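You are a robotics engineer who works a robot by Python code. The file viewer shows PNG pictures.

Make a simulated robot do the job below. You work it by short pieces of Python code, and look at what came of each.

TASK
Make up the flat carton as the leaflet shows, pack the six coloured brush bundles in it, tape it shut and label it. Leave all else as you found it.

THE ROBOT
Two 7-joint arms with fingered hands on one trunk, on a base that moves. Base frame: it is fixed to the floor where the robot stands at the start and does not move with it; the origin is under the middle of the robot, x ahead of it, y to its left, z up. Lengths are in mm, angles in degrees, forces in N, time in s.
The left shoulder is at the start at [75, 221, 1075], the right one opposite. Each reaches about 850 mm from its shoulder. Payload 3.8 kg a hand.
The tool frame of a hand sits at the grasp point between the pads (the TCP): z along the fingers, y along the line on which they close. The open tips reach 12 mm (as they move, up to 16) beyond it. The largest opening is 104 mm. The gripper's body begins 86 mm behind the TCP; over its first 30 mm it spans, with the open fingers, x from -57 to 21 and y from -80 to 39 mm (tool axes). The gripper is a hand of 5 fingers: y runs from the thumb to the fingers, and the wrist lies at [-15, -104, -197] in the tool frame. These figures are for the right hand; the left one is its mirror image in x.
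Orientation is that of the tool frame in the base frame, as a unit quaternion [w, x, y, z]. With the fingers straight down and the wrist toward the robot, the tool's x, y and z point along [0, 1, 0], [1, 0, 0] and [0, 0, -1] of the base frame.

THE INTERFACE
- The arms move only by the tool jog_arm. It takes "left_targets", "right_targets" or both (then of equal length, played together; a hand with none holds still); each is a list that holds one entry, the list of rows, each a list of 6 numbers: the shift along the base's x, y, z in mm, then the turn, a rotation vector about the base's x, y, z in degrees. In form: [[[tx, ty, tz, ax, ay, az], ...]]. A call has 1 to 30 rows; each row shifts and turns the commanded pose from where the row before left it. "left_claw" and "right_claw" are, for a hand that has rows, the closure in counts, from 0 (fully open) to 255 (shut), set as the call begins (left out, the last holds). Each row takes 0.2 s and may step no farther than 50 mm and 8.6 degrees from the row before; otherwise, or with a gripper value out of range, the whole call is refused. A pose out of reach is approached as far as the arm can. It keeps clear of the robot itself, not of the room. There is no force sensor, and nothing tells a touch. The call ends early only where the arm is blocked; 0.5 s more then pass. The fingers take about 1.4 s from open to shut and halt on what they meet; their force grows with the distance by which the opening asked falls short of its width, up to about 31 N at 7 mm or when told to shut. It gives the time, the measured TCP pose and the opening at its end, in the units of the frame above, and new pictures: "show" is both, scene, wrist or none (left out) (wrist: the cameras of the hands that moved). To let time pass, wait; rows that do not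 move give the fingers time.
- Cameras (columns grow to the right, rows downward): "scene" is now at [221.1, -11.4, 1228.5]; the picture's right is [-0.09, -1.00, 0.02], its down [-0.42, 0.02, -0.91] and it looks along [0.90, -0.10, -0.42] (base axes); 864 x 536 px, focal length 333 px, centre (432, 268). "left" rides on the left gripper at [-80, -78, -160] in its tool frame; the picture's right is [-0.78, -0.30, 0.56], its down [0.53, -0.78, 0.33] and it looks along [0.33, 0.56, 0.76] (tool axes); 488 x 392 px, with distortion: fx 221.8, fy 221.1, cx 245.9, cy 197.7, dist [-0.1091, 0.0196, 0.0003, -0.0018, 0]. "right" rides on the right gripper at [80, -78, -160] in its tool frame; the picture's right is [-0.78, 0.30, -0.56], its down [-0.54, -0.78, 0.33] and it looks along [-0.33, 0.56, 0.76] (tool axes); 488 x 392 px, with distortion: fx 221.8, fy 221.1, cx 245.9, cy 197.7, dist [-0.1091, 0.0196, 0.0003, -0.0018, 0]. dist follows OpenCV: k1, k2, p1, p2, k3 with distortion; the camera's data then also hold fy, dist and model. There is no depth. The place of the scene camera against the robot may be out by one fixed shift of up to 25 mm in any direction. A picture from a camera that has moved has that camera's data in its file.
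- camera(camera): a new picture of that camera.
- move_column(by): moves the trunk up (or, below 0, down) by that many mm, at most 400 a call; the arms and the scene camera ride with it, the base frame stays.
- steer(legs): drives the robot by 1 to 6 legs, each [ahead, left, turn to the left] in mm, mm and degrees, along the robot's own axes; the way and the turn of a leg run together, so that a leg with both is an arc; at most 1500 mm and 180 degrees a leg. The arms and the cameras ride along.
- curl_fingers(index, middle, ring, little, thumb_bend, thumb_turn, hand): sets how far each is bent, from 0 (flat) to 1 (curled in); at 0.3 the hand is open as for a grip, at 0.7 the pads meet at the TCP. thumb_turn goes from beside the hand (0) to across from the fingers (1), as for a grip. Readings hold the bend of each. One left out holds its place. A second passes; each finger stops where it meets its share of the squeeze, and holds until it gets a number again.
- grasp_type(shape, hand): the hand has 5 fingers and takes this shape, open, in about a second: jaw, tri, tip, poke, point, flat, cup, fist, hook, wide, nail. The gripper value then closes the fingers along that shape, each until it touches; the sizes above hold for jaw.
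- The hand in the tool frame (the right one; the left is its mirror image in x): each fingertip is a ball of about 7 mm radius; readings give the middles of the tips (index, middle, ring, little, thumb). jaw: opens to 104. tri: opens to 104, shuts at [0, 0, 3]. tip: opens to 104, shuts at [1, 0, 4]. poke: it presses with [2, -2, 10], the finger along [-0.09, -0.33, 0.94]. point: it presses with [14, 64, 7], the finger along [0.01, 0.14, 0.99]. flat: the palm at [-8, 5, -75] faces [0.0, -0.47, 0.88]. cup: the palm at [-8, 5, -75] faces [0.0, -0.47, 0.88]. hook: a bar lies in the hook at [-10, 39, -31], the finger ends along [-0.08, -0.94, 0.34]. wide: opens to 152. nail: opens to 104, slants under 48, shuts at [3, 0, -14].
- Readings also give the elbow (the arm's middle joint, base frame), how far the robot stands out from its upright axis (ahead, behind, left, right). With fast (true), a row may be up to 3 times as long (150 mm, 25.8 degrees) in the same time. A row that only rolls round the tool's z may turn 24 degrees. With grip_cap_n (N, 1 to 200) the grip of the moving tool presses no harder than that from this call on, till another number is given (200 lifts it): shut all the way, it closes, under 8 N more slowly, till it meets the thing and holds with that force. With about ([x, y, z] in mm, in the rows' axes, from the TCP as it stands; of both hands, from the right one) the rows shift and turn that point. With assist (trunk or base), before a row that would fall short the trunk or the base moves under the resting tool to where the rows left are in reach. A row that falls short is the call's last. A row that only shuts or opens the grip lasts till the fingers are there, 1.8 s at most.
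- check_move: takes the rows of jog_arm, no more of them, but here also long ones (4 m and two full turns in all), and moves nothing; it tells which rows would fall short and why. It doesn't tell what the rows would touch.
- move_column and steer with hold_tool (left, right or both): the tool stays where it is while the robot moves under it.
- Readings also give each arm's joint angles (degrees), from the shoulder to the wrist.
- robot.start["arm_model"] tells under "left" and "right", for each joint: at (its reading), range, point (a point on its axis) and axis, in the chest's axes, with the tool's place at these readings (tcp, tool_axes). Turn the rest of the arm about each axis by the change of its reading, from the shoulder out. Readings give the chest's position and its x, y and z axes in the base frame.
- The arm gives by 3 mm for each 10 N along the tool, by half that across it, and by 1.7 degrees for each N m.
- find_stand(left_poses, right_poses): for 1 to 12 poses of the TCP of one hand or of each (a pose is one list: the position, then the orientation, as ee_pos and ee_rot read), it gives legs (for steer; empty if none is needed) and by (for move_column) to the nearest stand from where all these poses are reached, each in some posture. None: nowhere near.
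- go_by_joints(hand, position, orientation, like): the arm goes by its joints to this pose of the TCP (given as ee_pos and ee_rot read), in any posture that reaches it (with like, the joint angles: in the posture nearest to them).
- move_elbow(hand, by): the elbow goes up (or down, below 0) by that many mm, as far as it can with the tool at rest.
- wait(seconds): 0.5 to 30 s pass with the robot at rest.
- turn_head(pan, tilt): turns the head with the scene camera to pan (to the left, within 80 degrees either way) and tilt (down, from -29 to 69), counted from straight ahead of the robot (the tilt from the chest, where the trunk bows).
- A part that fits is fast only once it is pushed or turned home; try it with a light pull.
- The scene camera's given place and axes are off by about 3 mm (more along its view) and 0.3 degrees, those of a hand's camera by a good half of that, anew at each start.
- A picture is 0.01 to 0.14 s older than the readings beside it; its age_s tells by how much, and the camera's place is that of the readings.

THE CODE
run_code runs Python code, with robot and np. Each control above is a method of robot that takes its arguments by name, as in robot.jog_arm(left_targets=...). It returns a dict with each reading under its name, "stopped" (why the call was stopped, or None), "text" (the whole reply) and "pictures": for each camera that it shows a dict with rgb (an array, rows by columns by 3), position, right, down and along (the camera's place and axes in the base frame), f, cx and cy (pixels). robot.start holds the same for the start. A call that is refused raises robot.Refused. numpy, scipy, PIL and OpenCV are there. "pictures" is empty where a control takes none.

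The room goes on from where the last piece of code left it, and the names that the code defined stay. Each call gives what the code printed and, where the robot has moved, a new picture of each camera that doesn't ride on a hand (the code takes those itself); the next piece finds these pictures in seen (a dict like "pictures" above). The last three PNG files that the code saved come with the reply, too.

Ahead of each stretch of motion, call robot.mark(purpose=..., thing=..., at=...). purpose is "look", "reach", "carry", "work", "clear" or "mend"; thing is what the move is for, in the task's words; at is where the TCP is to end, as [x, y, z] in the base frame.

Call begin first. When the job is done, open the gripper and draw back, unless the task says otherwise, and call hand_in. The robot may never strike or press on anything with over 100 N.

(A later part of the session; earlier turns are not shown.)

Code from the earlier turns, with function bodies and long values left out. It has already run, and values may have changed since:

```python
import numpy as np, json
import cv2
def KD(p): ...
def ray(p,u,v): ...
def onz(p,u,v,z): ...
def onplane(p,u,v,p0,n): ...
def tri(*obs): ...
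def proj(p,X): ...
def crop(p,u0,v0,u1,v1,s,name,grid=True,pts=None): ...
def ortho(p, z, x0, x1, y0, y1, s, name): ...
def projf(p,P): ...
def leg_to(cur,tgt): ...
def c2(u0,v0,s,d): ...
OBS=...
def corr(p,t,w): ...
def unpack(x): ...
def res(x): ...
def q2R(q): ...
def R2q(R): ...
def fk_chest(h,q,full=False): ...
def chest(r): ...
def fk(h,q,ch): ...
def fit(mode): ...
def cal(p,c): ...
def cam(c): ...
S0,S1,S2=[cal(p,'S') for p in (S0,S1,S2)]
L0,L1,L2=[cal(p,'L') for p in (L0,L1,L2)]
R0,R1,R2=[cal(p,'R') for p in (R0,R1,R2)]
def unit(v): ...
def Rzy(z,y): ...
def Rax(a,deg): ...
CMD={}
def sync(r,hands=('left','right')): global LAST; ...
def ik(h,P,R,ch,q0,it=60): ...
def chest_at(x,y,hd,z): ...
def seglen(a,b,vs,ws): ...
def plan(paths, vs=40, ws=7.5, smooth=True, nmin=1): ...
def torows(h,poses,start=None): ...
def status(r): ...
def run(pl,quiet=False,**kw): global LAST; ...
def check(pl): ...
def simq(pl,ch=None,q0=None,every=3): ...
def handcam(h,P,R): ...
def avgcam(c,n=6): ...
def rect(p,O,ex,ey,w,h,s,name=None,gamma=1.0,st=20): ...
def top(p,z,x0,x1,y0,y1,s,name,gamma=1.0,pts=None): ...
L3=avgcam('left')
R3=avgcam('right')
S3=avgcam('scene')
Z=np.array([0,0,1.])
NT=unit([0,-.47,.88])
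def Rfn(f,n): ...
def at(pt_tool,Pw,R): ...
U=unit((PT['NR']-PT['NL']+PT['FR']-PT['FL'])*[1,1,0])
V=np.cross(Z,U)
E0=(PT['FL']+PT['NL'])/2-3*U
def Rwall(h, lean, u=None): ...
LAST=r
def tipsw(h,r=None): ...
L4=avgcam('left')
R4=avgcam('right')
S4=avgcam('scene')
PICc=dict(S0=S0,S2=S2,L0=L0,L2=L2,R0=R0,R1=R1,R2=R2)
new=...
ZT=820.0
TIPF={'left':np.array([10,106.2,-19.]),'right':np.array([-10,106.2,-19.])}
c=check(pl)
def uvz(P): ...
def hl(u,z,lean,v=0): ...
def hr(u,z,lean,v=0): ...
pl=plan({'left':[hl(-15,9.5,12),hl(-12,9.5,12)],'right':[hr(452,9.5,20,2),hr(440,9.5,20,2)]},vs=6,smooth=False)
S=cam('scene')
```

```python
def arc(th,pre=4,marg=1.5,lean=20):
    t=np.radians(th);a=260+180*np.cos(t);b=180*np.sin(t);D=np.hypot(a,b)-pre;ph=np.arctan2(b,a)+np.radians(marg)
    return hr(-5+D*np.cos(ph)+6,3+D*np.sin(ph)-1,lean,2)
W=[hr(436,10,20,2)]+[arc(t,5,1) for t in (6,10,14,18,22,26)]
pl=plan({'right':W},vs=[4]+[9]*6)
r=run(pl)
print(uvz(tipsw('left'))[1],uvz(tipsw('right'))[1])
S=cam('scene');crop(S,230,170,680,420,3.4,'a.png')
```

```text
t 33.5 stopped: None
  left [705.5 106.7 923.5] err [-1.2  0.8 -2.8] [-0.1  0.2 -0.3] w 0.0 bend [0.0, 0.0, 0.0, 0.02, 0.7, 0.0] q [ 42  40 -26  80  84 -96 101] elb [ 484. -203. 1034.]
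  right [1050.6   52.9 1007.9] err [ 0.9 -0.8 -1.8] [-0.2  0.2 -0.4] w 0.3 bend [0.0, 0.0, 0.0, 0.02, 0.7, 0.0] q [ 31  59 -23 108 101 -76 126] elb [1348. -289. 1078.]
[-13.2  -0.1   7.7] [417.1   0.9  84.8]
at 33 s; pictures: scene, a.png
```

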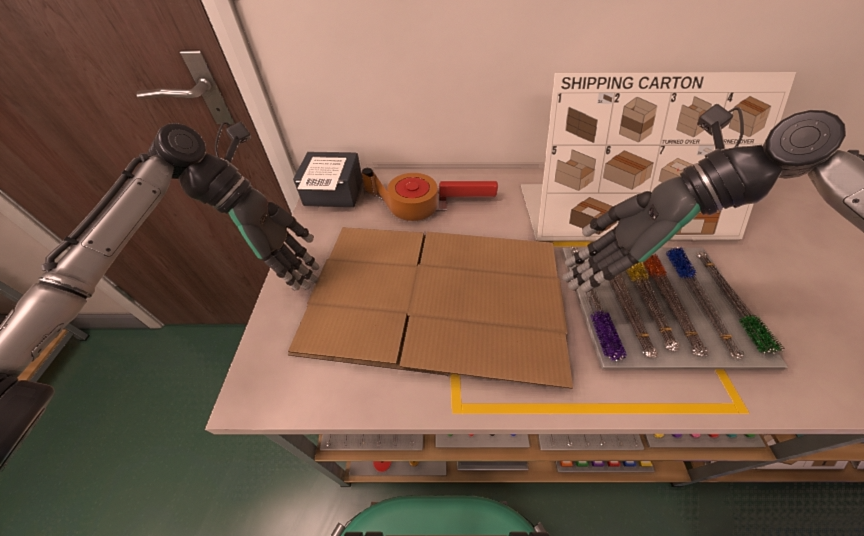

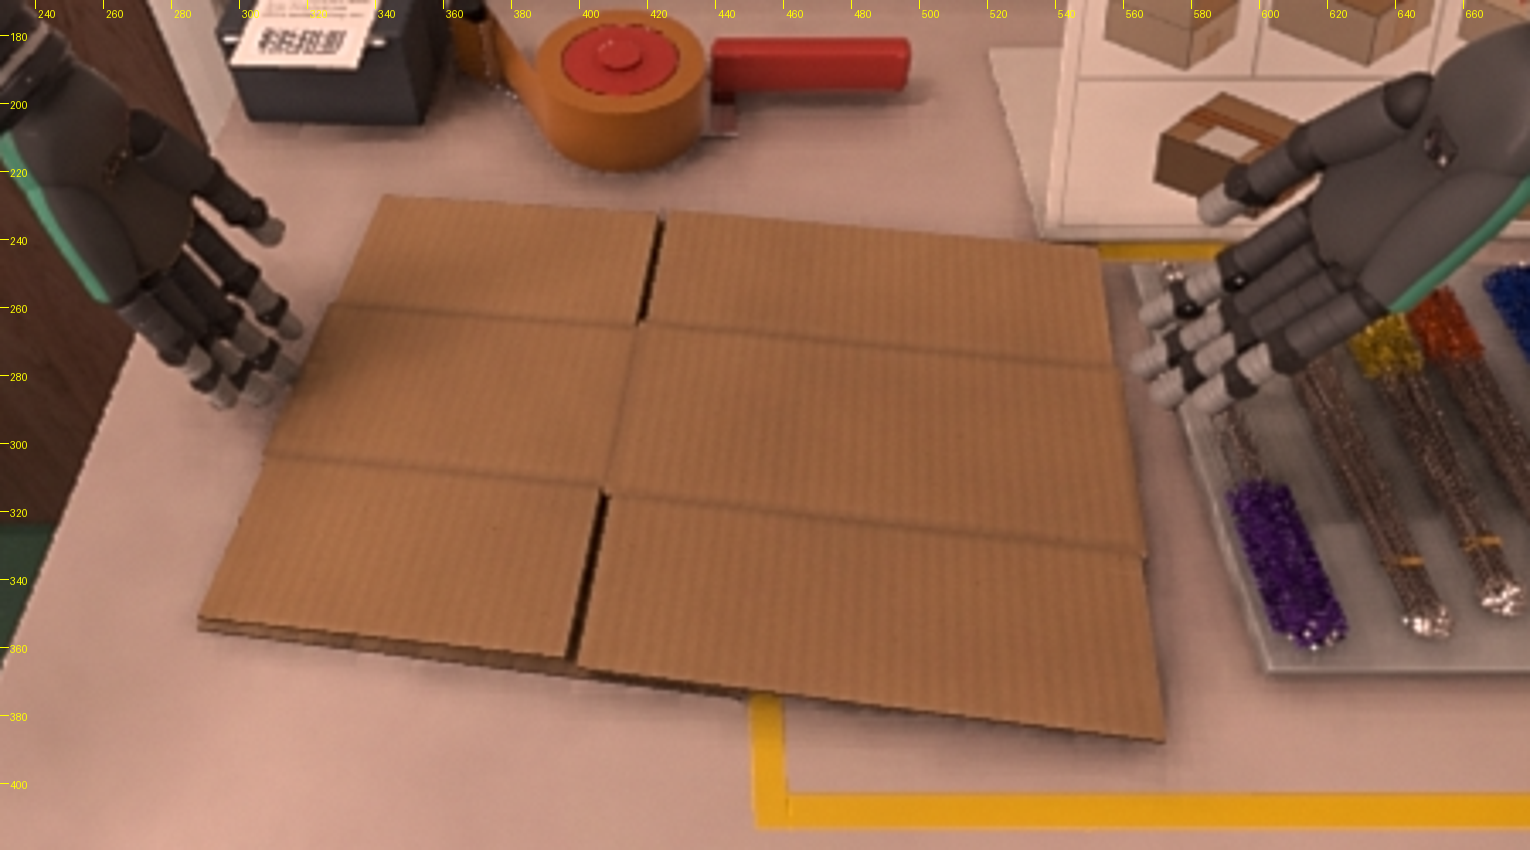

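```python
L5=avgcam('left');R5=avgcam('right');S5=avgcam('scene')
crop(L5,130,40,370,240,6,'a.png',pts=tipsw('left'))
crop(R5,170,20,390,200,6,'b.png',pts=tipsw('right'))
crop(S5,275,240,355,320,14,'c.png',pts=tipsw('left'))
def shift(p,q,u0,v0,u1,v1):
    a=cv2.cvtColor(p['rgb'],cv2.COLOR_RGB2GRAY).astype(np.float32)[v0:v1,u0:u1];b=cv2.cvtColor(q['rgb'],cv2.COLOR_RGB2GRAY).astype(np.float32)[v0:v1,u0:u1]
    w=np.eye(2,3,dtype=np.float32);cv2.findTransformECC(a,b,w,cv2.MOTION_TRANSLATION);return w[:,2]
for (u0,v0,u1,v1) in [(385,290,435,345),(400,240,450,290)]:
    d=shift(S4,S5,u0,v0,u1,v1);uc,vc=(u0+u1)/2,(v0+v1)/2
    print(d,uvz(onz(S5,uc+d[0],vc+d[1],833))-uvz(onz(S4,uc,vc,833)))
```

```text
Traceback (most recent call last):
  File "code27", line 10, in <module>
    d=shift(S4,S5,u0,v0,u1,v1);uc,vc=(u0+u1)/2,(v0+v1)/2
  File "code27", line 8, in shift
    w=np.eye(2,3,dtype=np.float32);cv2.findTransformECC(a,b,w,cv2.MOTION_TRANSLATION);return w[:,2]
                                   ~~~~~~~~~~~~~~~~~~~~^^^^^^^^^^^^^^^^^^^^^^^^^^^^^^
cv2.error: OpenCV(4.12.0) /io/opencv/modules/video/src/ecc.cpp:589: error: (-7:Iterations do not converge) The algorithm stopped before its convergence. The correlation is going to be minimized. Images may be uncorrelated or non-overlapped in function 'findTransformECC'
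at 33 s; pictures: a.png, b.png, c.png
```

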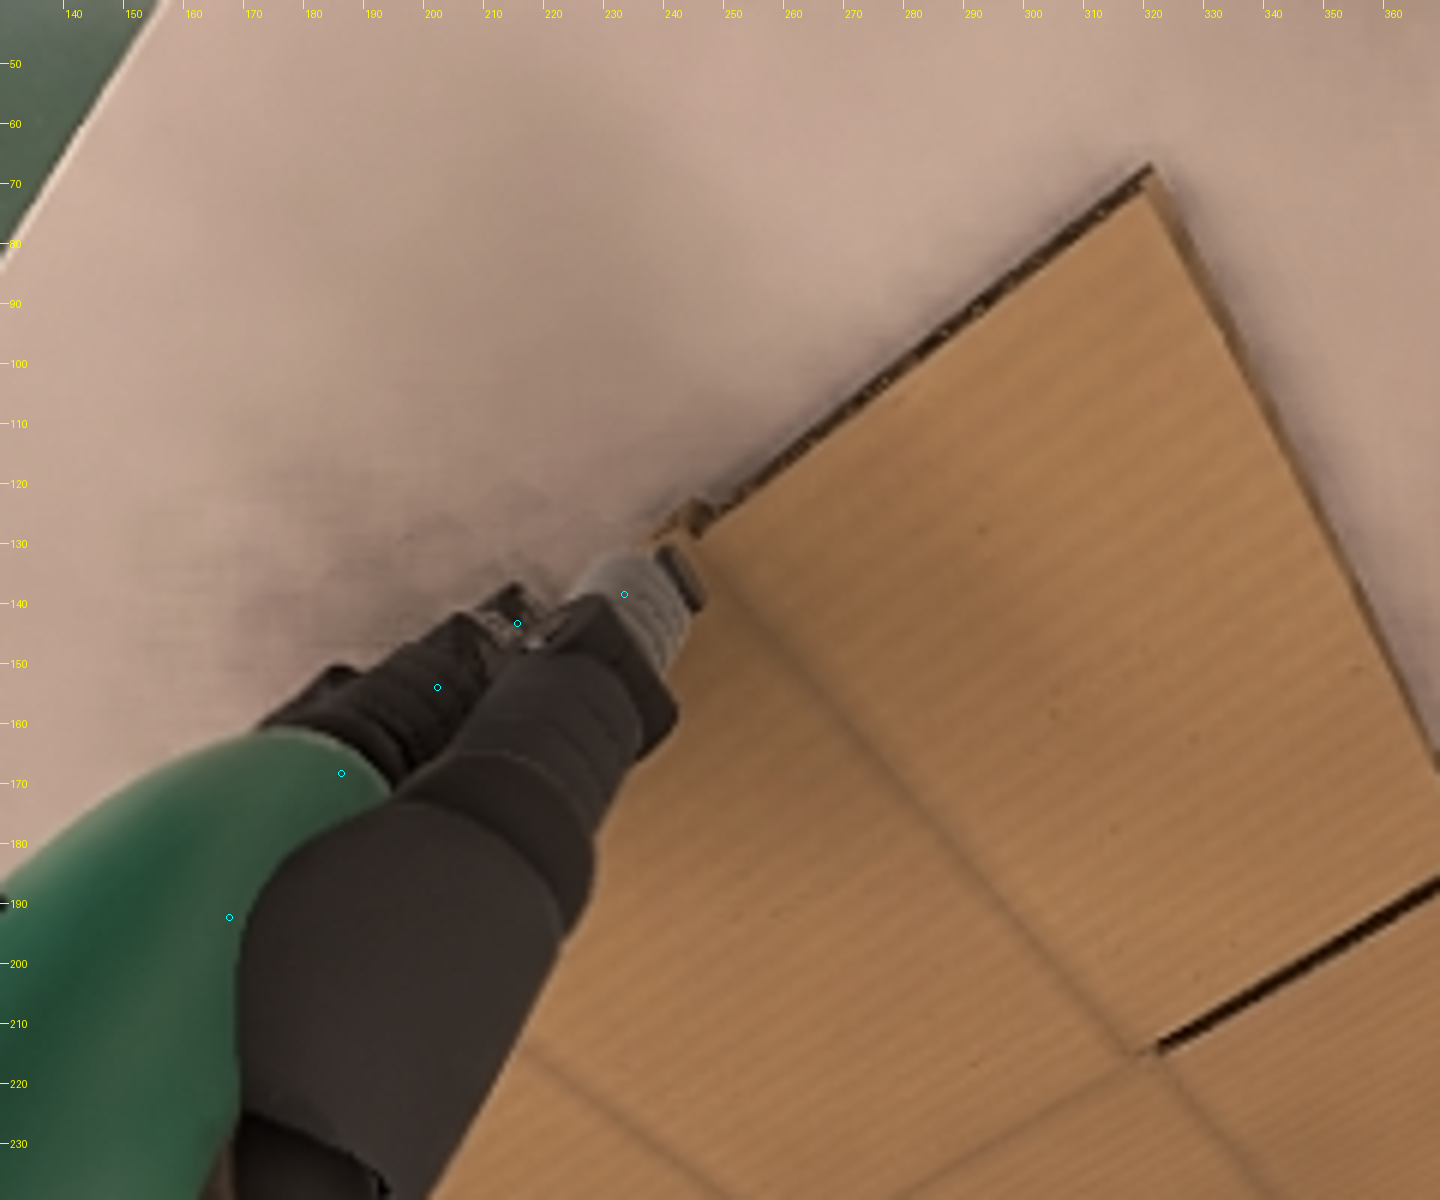

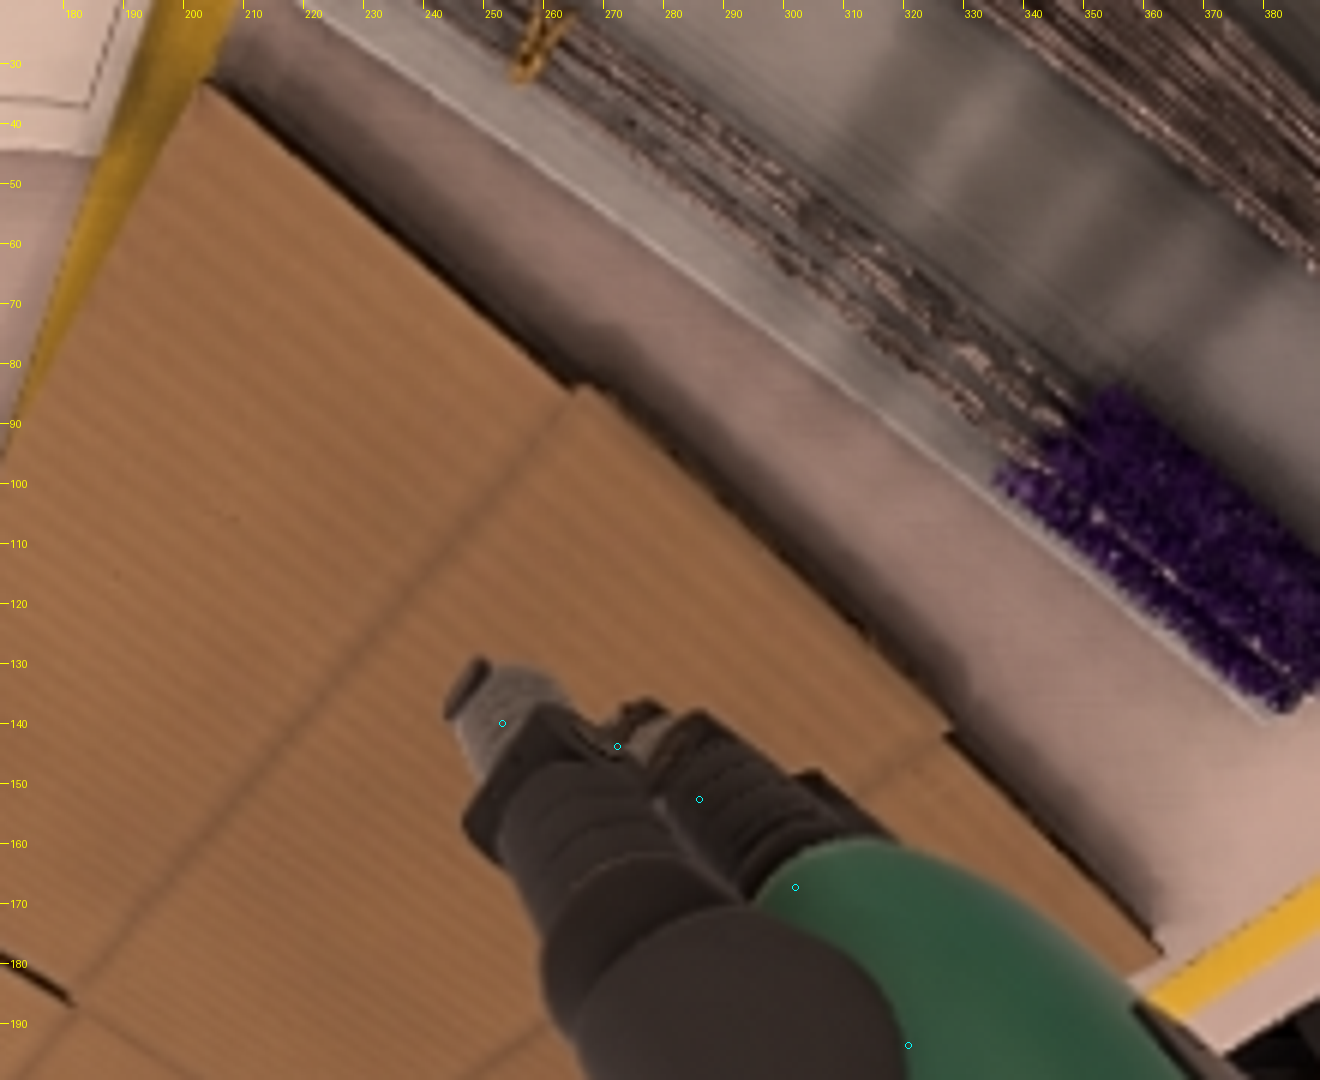

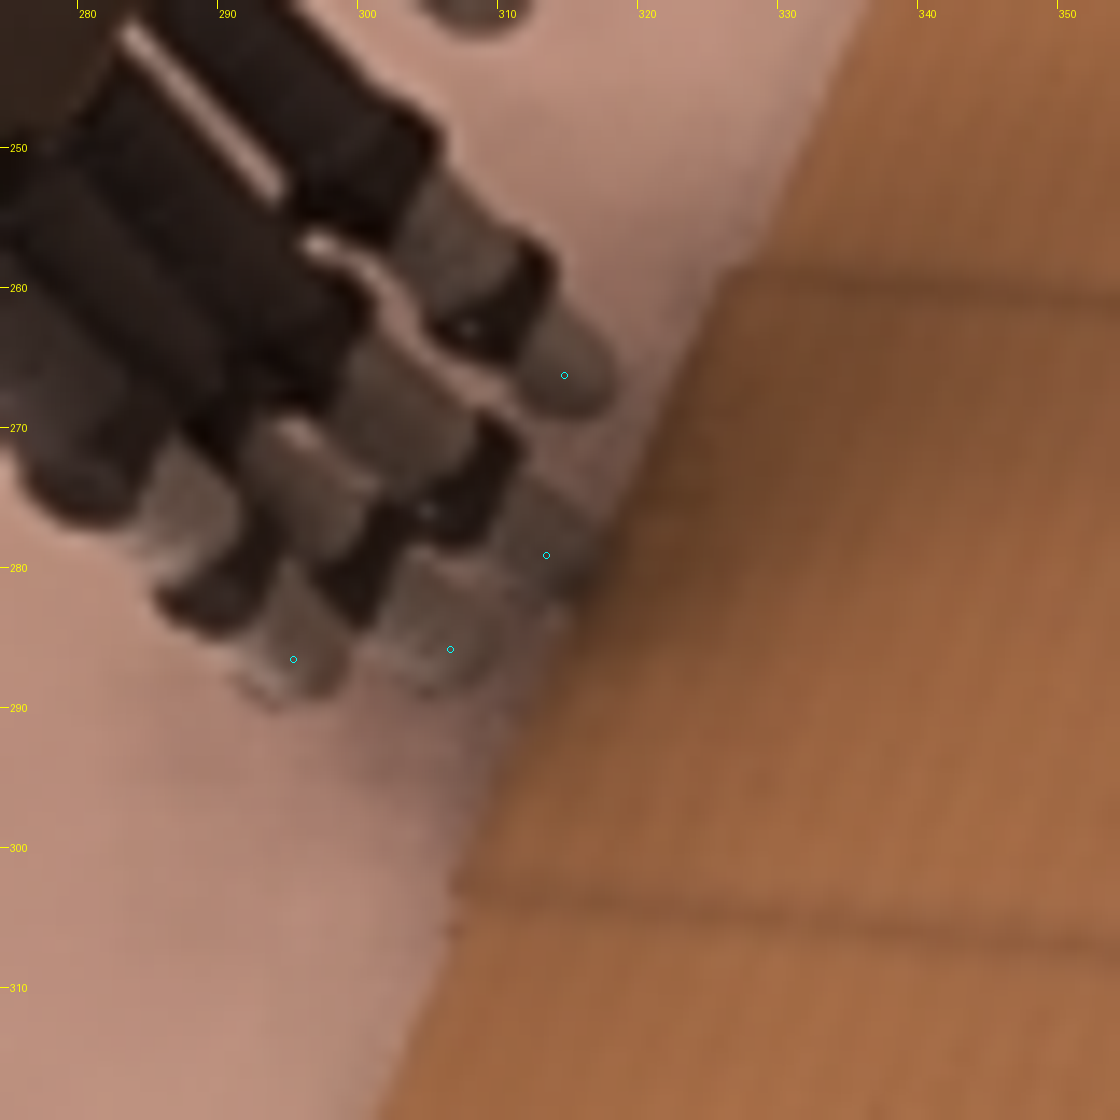

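```python
print('lfn top',uvz(onz(L5,242,127.5,826)),uvz(tri((L5,242,127.5),(S5,326.3,258.7))[0]),'bottom',uvz(onz(L5,245,122,820)))
print('lnn',uvz(onz(S5,306.8,303,826)))
print('FL',uvz(onz(L5,320.5,71,826)),uvz(onz(L5,321.5,66.5,820)))
print('fsi',uvz(tri((L5,322.5,214),(R5,181.5,187))[0]))
print('rfn',uvz(onz(R5,267,83,833)),'rnn',uvz(onz(R5,328.5,140.5,833)))
print(uvz(tri((R5,267,83),(S5,558.5,277.5))[0]),uvz(tri((R5,328.5,140.5),(S5,566.3,333))[0]))
crop(S5,540,255,620,345,12,'a.png',pts=tipsw('right'))
crop(S5,280,335,590,395,5,'b.png')
```

```text
lfn top [[-7.2 51.3  6. ]] [[-7.2 51.8  6.9]] bottom [[-7.4 56.5  0. ]]
lnn [[ -7. -51.   6.]]
FL [[ -2.8 143.7   6. ]] [[ -3.2 147.9   0. ]]
fsi [[172.3  56.4  13. ]]
rfn [[433.4  56.5  13. ]] rnn [[433.2 -55.5  13. ]]
[[432.7  57.   13. ]] [[432.5 -56.1  11.6]]
at 33 s; pictures: a.png, b.png
```

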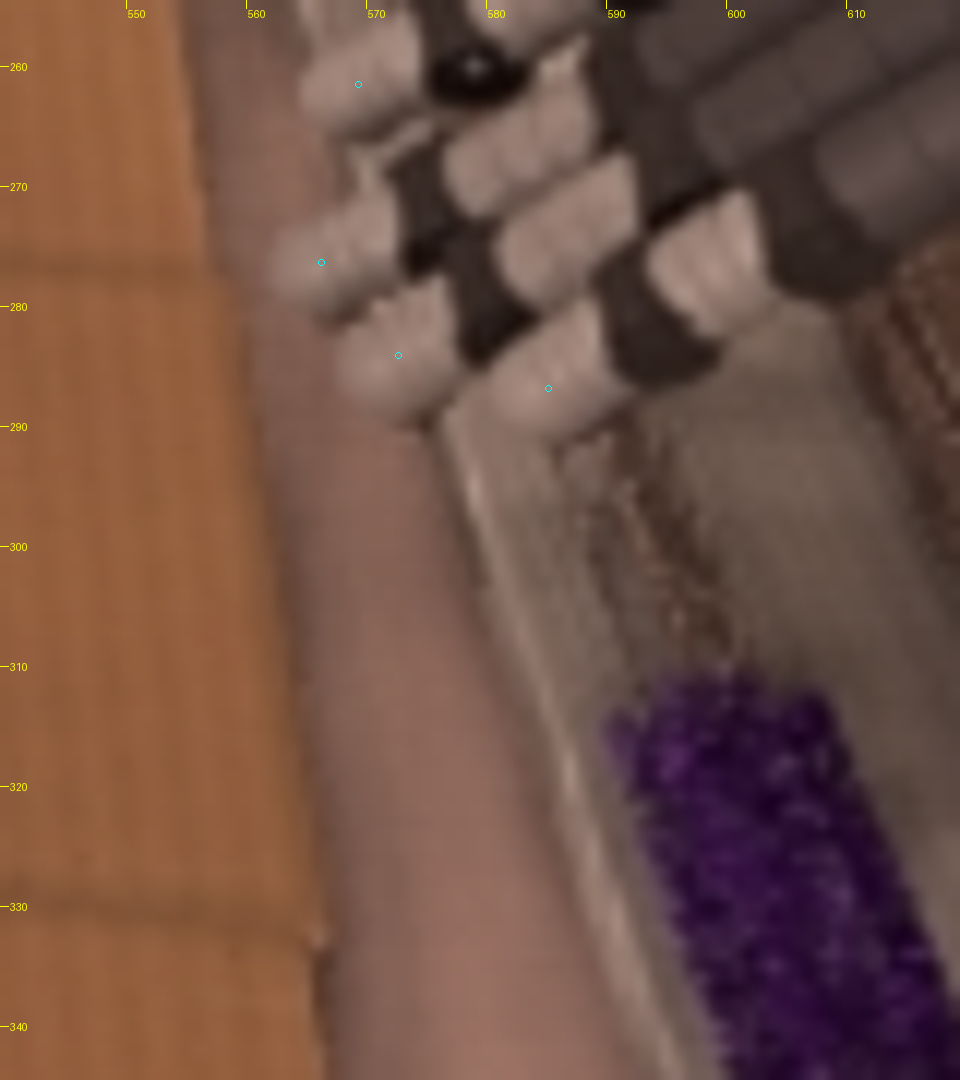

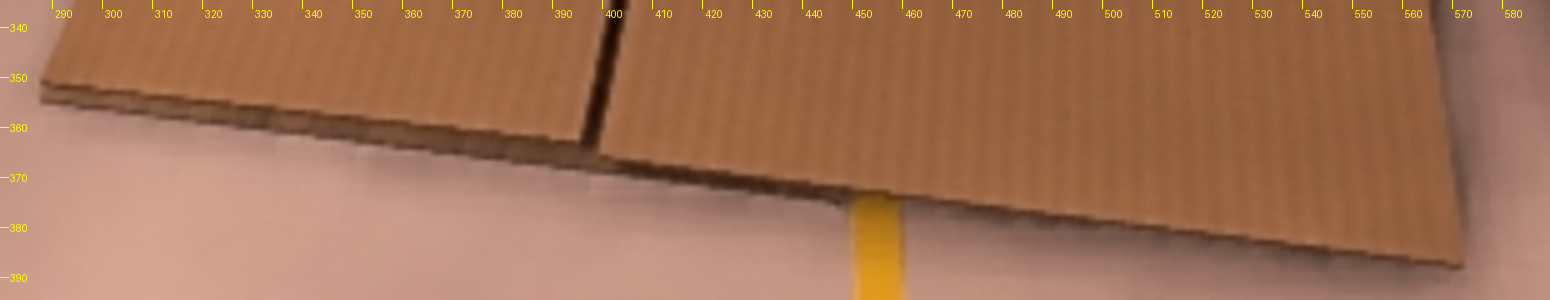

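```python
robot.mark(purpose="mend",thing="flat carton",at=[1070,50,925])
pl=plan({'right':[hr(444,35,28,2),hr(444,8.5,30,2)]},vs=[25,12])
r=run(pl,quiet=True)
print(uvz(tipsw('right'))[1])
robot.mark(purpose="work",thing="flat carton",at=[1060,50,925])
pl=plan({'right':[hr(430,8.5,30,2)]},vs=5)
r=run(pl)
print(uvz(tipsw('left'))[1],uvz(tipsw('right'))[1],r['left_fingertips'][1],r['right_fingertips'][1])
S=cam('scene');crop(S,230,170,680,420,3.4,'a.png');crop(S,540,255,620,345,12,'b.png',pts=tipsw('right'))
```

```text
[445.3   0.7   8.4]
t 36.1 stopped: None
  left [705.1 106.6 924.9] err [-1.6  0.7 -1.4] [-0.1  0.7 -0. ] w 0.0 bend [0.0, 0.0, 0.0, 0.02, 0.7, 0.0] q [ 42  40 -26  80  84 -96 102] elb [ 484. -201. 1034.]
  right [1082.6   47.1  933.7] err [ 1.4 -1.6 -1.6] [-0.4 -0.7  0.2] w 0.3 bend [0.0, 0.0, 0.0, 0.02, 0.7, 0.0] q [ 17  57 -19  98 109 -71 106] elb [1345. -321. 1047.]
[-17.1  -0.2   7.6] [431.3  -1.2   8.2] [10.4, 108.0, -20.7] [-11.4, 105.2, -17.2]
at 36 s; pictures: scene, a.png, b.png
```

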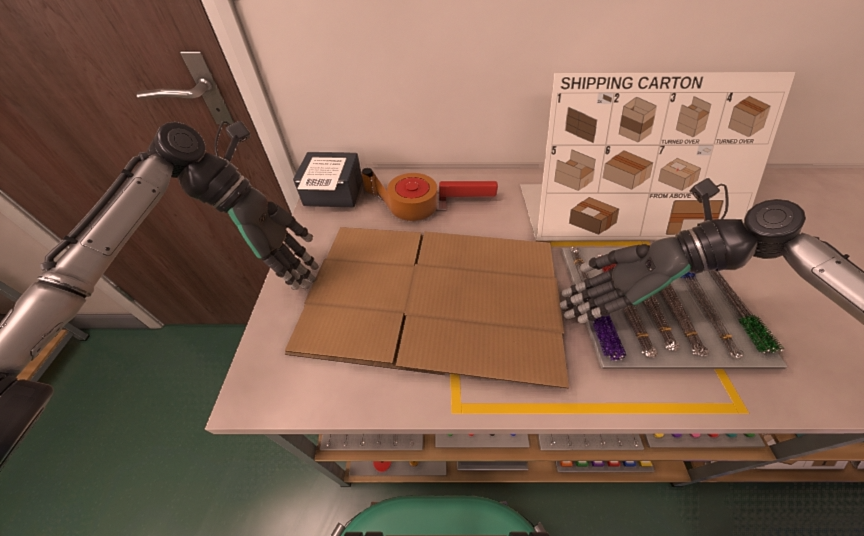

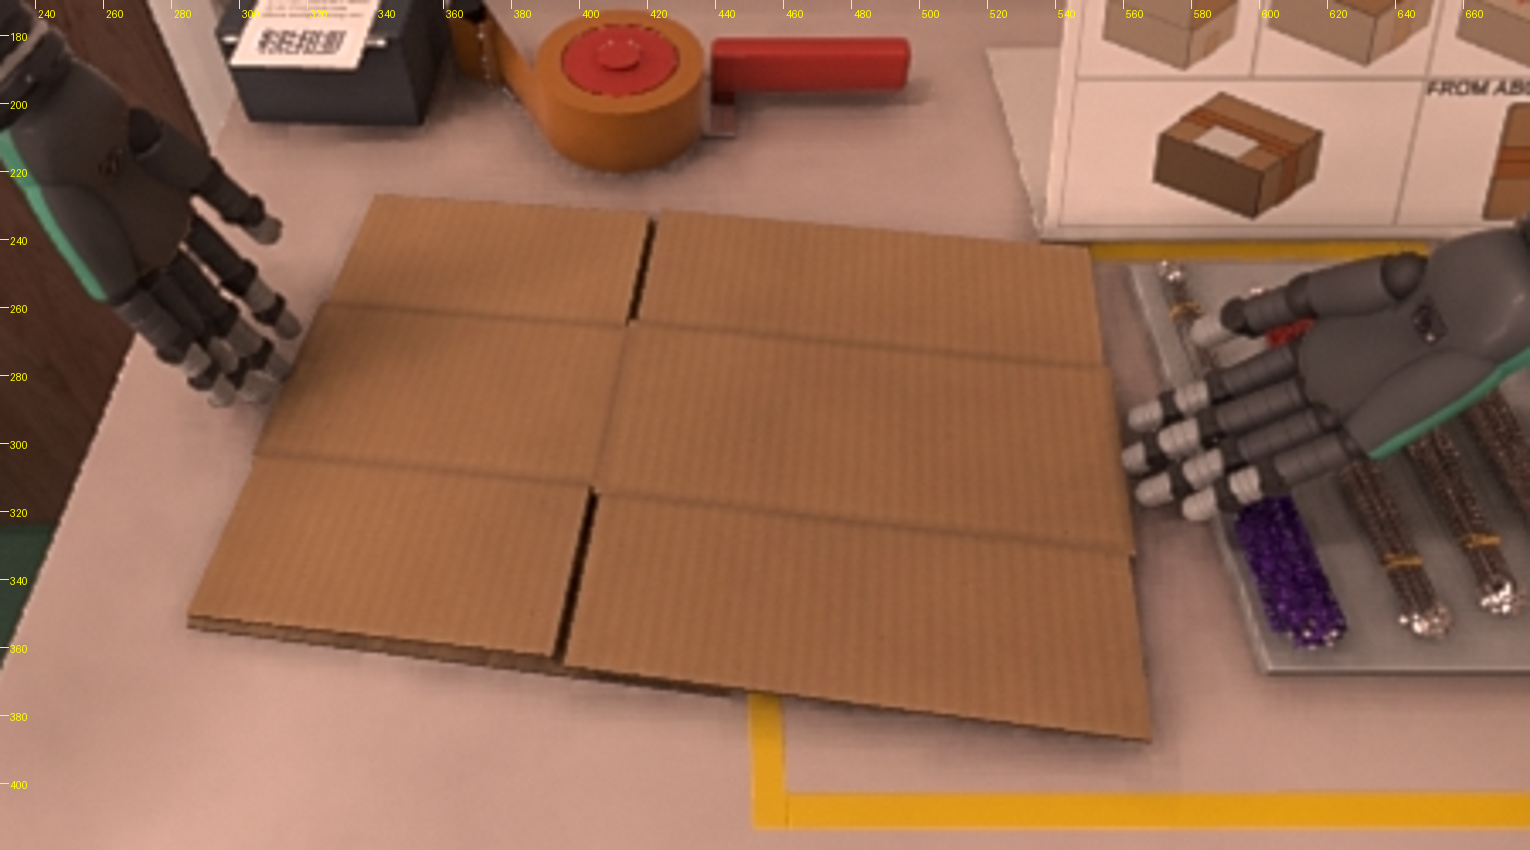

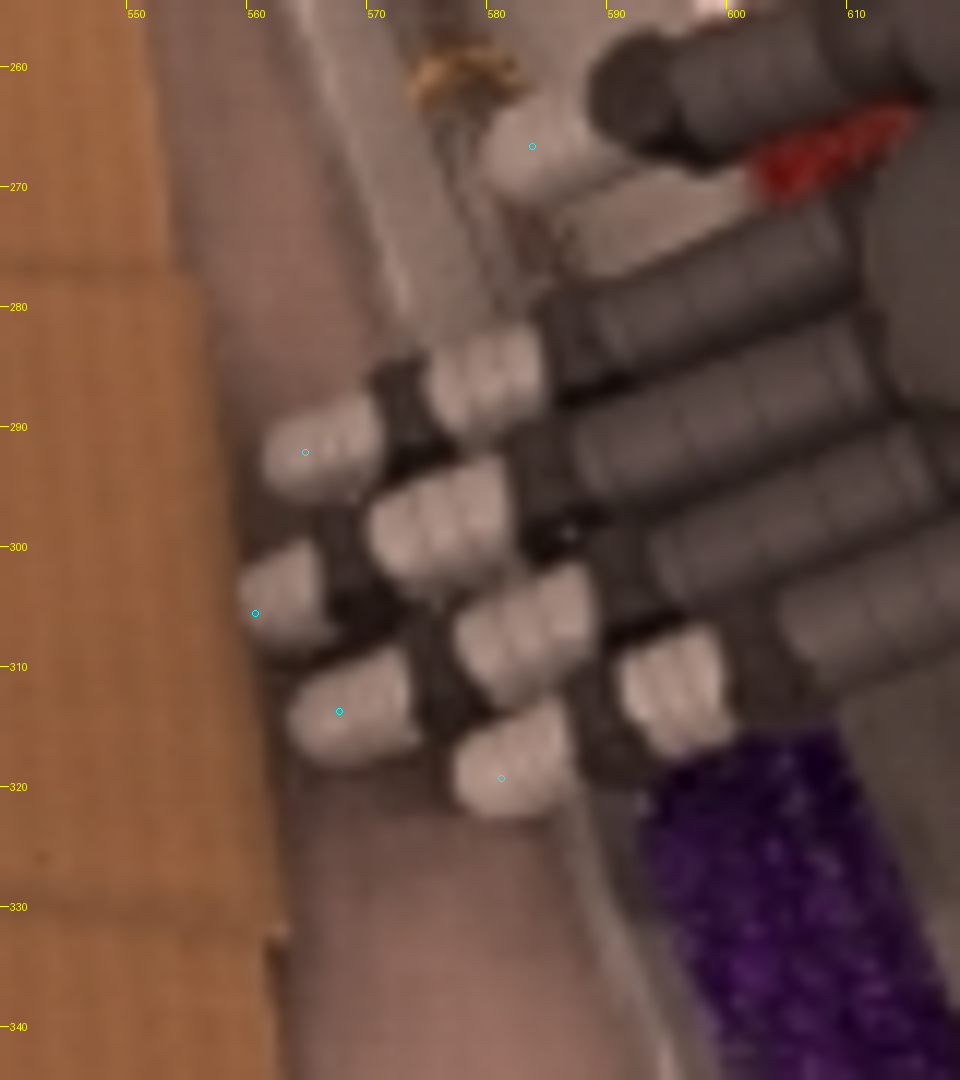

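```python
def arc(th,pre=4,marg=1.0,lean=30):
    t=np.radians(th);a=260+180*np.cos(t);b=180*np.sin(t);D=np.hypot(a,b)+2-pre;ph=np.arctan2(b,a)+np.radians(marg)
    return hr(-12+D*np.cos(ph),2+D*np.sin(ph),lean,2)
W=[hr(426.5,9,30,2)]+[arc(t,5,0.5) for t in (5,9,13,17,21)]
pl=plan({'right':W},vs=[4]+[9]*5)
r=run(pl)
print(uvz(tipsw('left'))[1],uvz(tipsw('right'))[1],r['left_fingertips'][1],r['right_fingertips'][1])
S=cam('scene');crop(S,230,170,680,420,3.4,'a.png')
```

```text
t 38.2 stopped: None
  left [703.5 105.3 924.8] err [-3.2 -0.6 -1.5] [ 0.   1.1 -0.1] w 0.0 bend [0.0, 0.0, 0.0, 0.02, 0.7, 0.0] q [ 42  40 -26  80  84 -96 102] elb [ 485. -204. 1036.]
  right [1068.4   50.2  994.3] err [ 4.5 -1.2 -2.2] [-0.4 -1.4  0. ] w 0.3 bend [0.0, 0.0, 0.0, 0.02, 0.7, 0.0] q [ 22  59 -18 104 109 -73 115] elb [1352. -309. 1061.]
[-20.6  -1.    7.6] [425.4   0.6  64.9] [9.8, 108.6, -22.0] [-10.6, 109.2, -24.6]
at 38 s; pictures: scene, a.png
```

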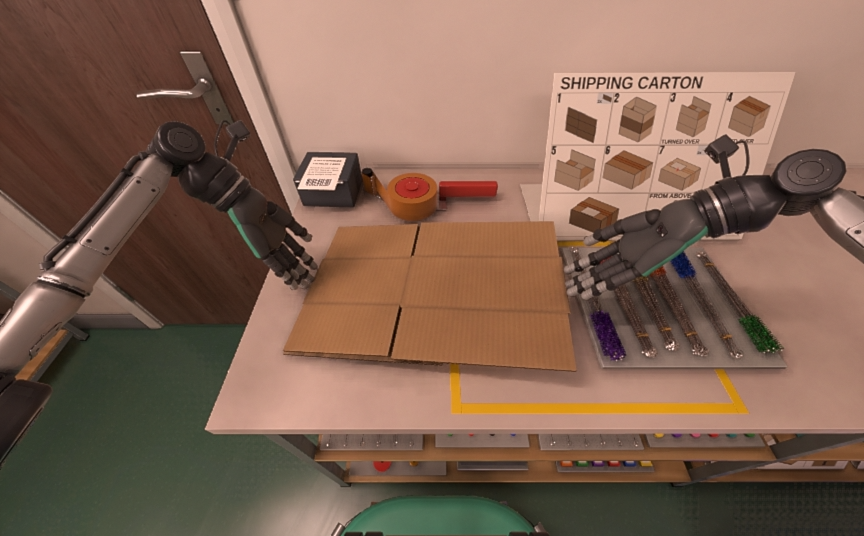

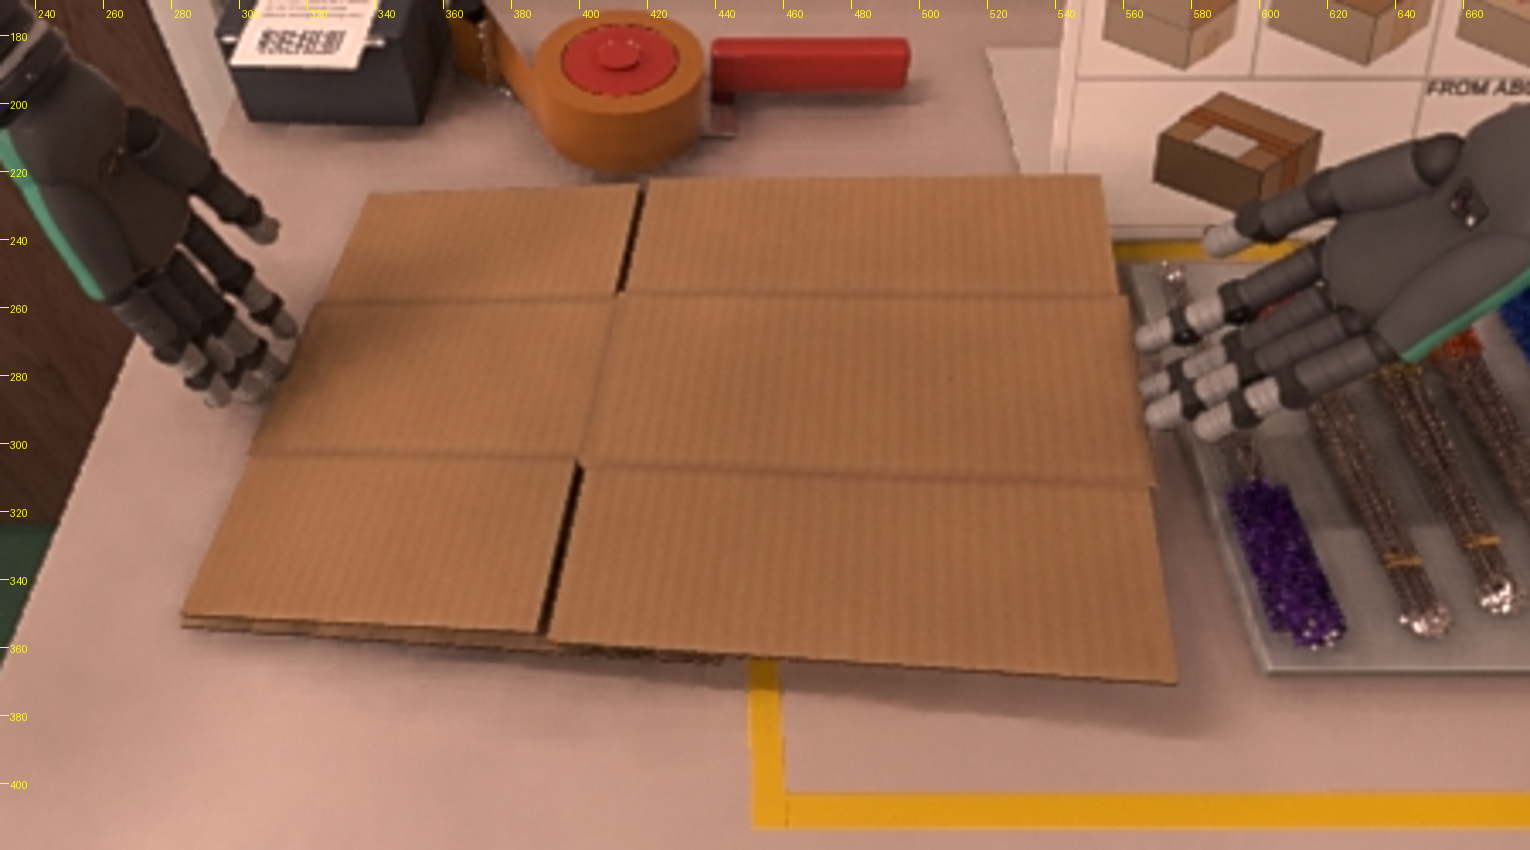

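```python
L6=avgcam('left');R6=avgcam('right');S6=avgcam('scene')
crop(L6,130,20,488,330,4,'a.png',pts=tipsw('left'))
crop(R6,60,0,420,300,4,'b.png',pts=tipsw('right'))
crop(S6,280,325,590,385,5,'c.png')
```

```text
at 38 s; pictures: a.png, b.png, c.png
```

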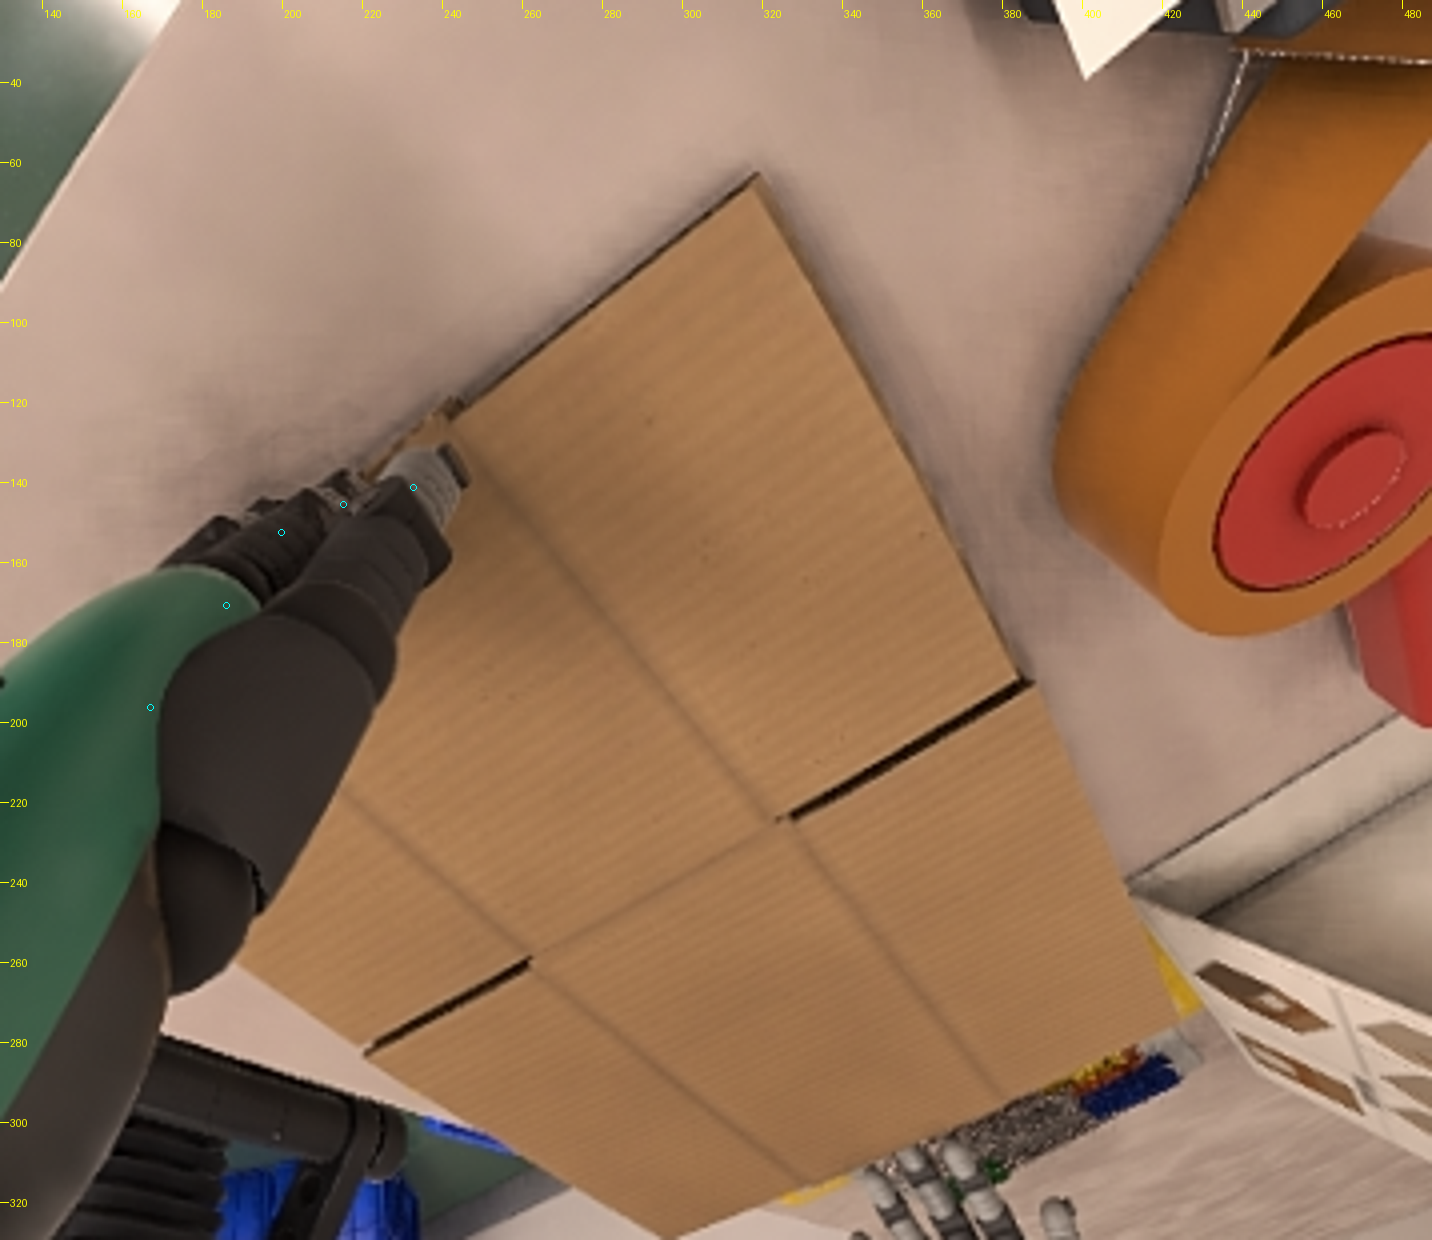

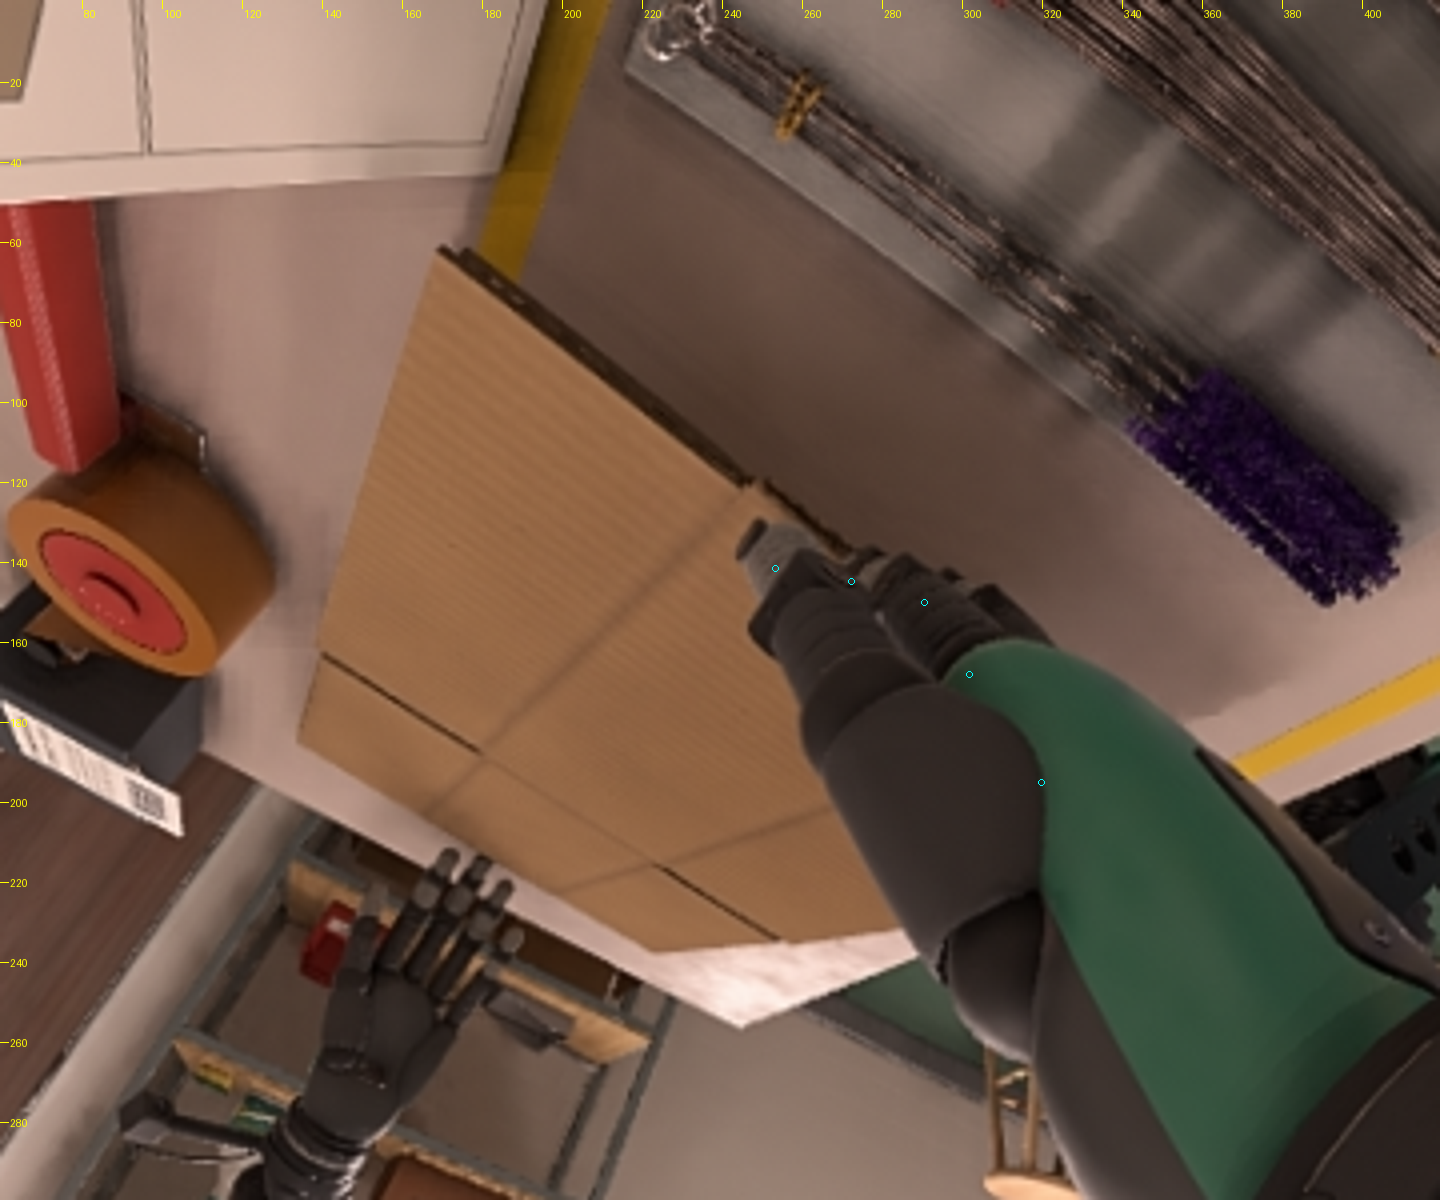

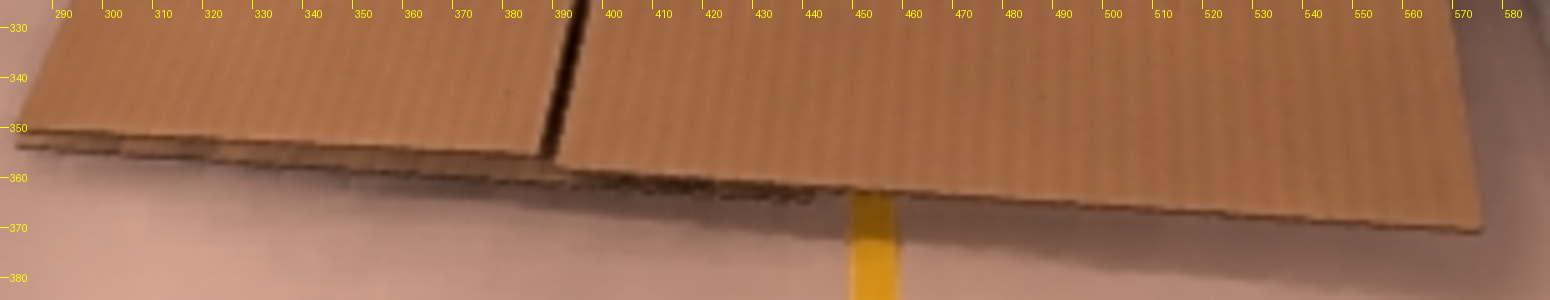

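```python
def load():
    r=LAST;out=[]
    for h in ('left','right'):
        er=np.degrees((q2R(r[h+'_ee_rot'])*CMD[h][1].inv()).as_rotvec());e=np.array(r[h+'_ee_pos'])-CMD[h][0]
        t=uvz(tipsw(h))[1]
        out.append(f"{h}: tip {t} n {np.round((np.array(r[h+'_fingertips'])[:3]-[0,106.2,-19])@NT,1)} du {e@U:.1f} rot {er@V:.1f}")
    d=np.linalg.norm(tipsw('left')[1]-tipsw('right')[1]);print(' | '.join(out),'D',round(d,1));return d
d0=load()
for (u,z) in [(405,74),(397,80)]:
    r=run(plan({'right':[hr(u,z,32,2)]},vs=5),quiet=True);d=load()
    if d<d0-4: break
S=cam('scene');crop(S,230,170,680,420,3.4,'a.png')
```

```text
left: tip [-20.6  -1.    7.6] n [-0.7 -3.8  0. ] du -3.1 rot 1.1 | right: tip [425.4   0.6  64.9] n [-0.  -6.4 -1. ] du 4.7 rot -1.4 D 449.7
left: tip [-24.6  -0.5   8.1] n [-0.7 -5.2  0. ] du -4.2 rot 2.0 | right: tip [417.4  -0.3  69.6] n [-0.  -3.6 -1. ] du 5.6 rot -2.2 D 446.3
left: tip [-28.9  -1.1   8.4] n [-0.7 -5.5  0. ] du -7.2 rot 2.7 | right: tip [413.6  -0.5  77. ] n [-0.  -3.6 -1. ] du 7.9 rot -3.0 D 447.8
at 40 s; pictures: scene, a.png
```

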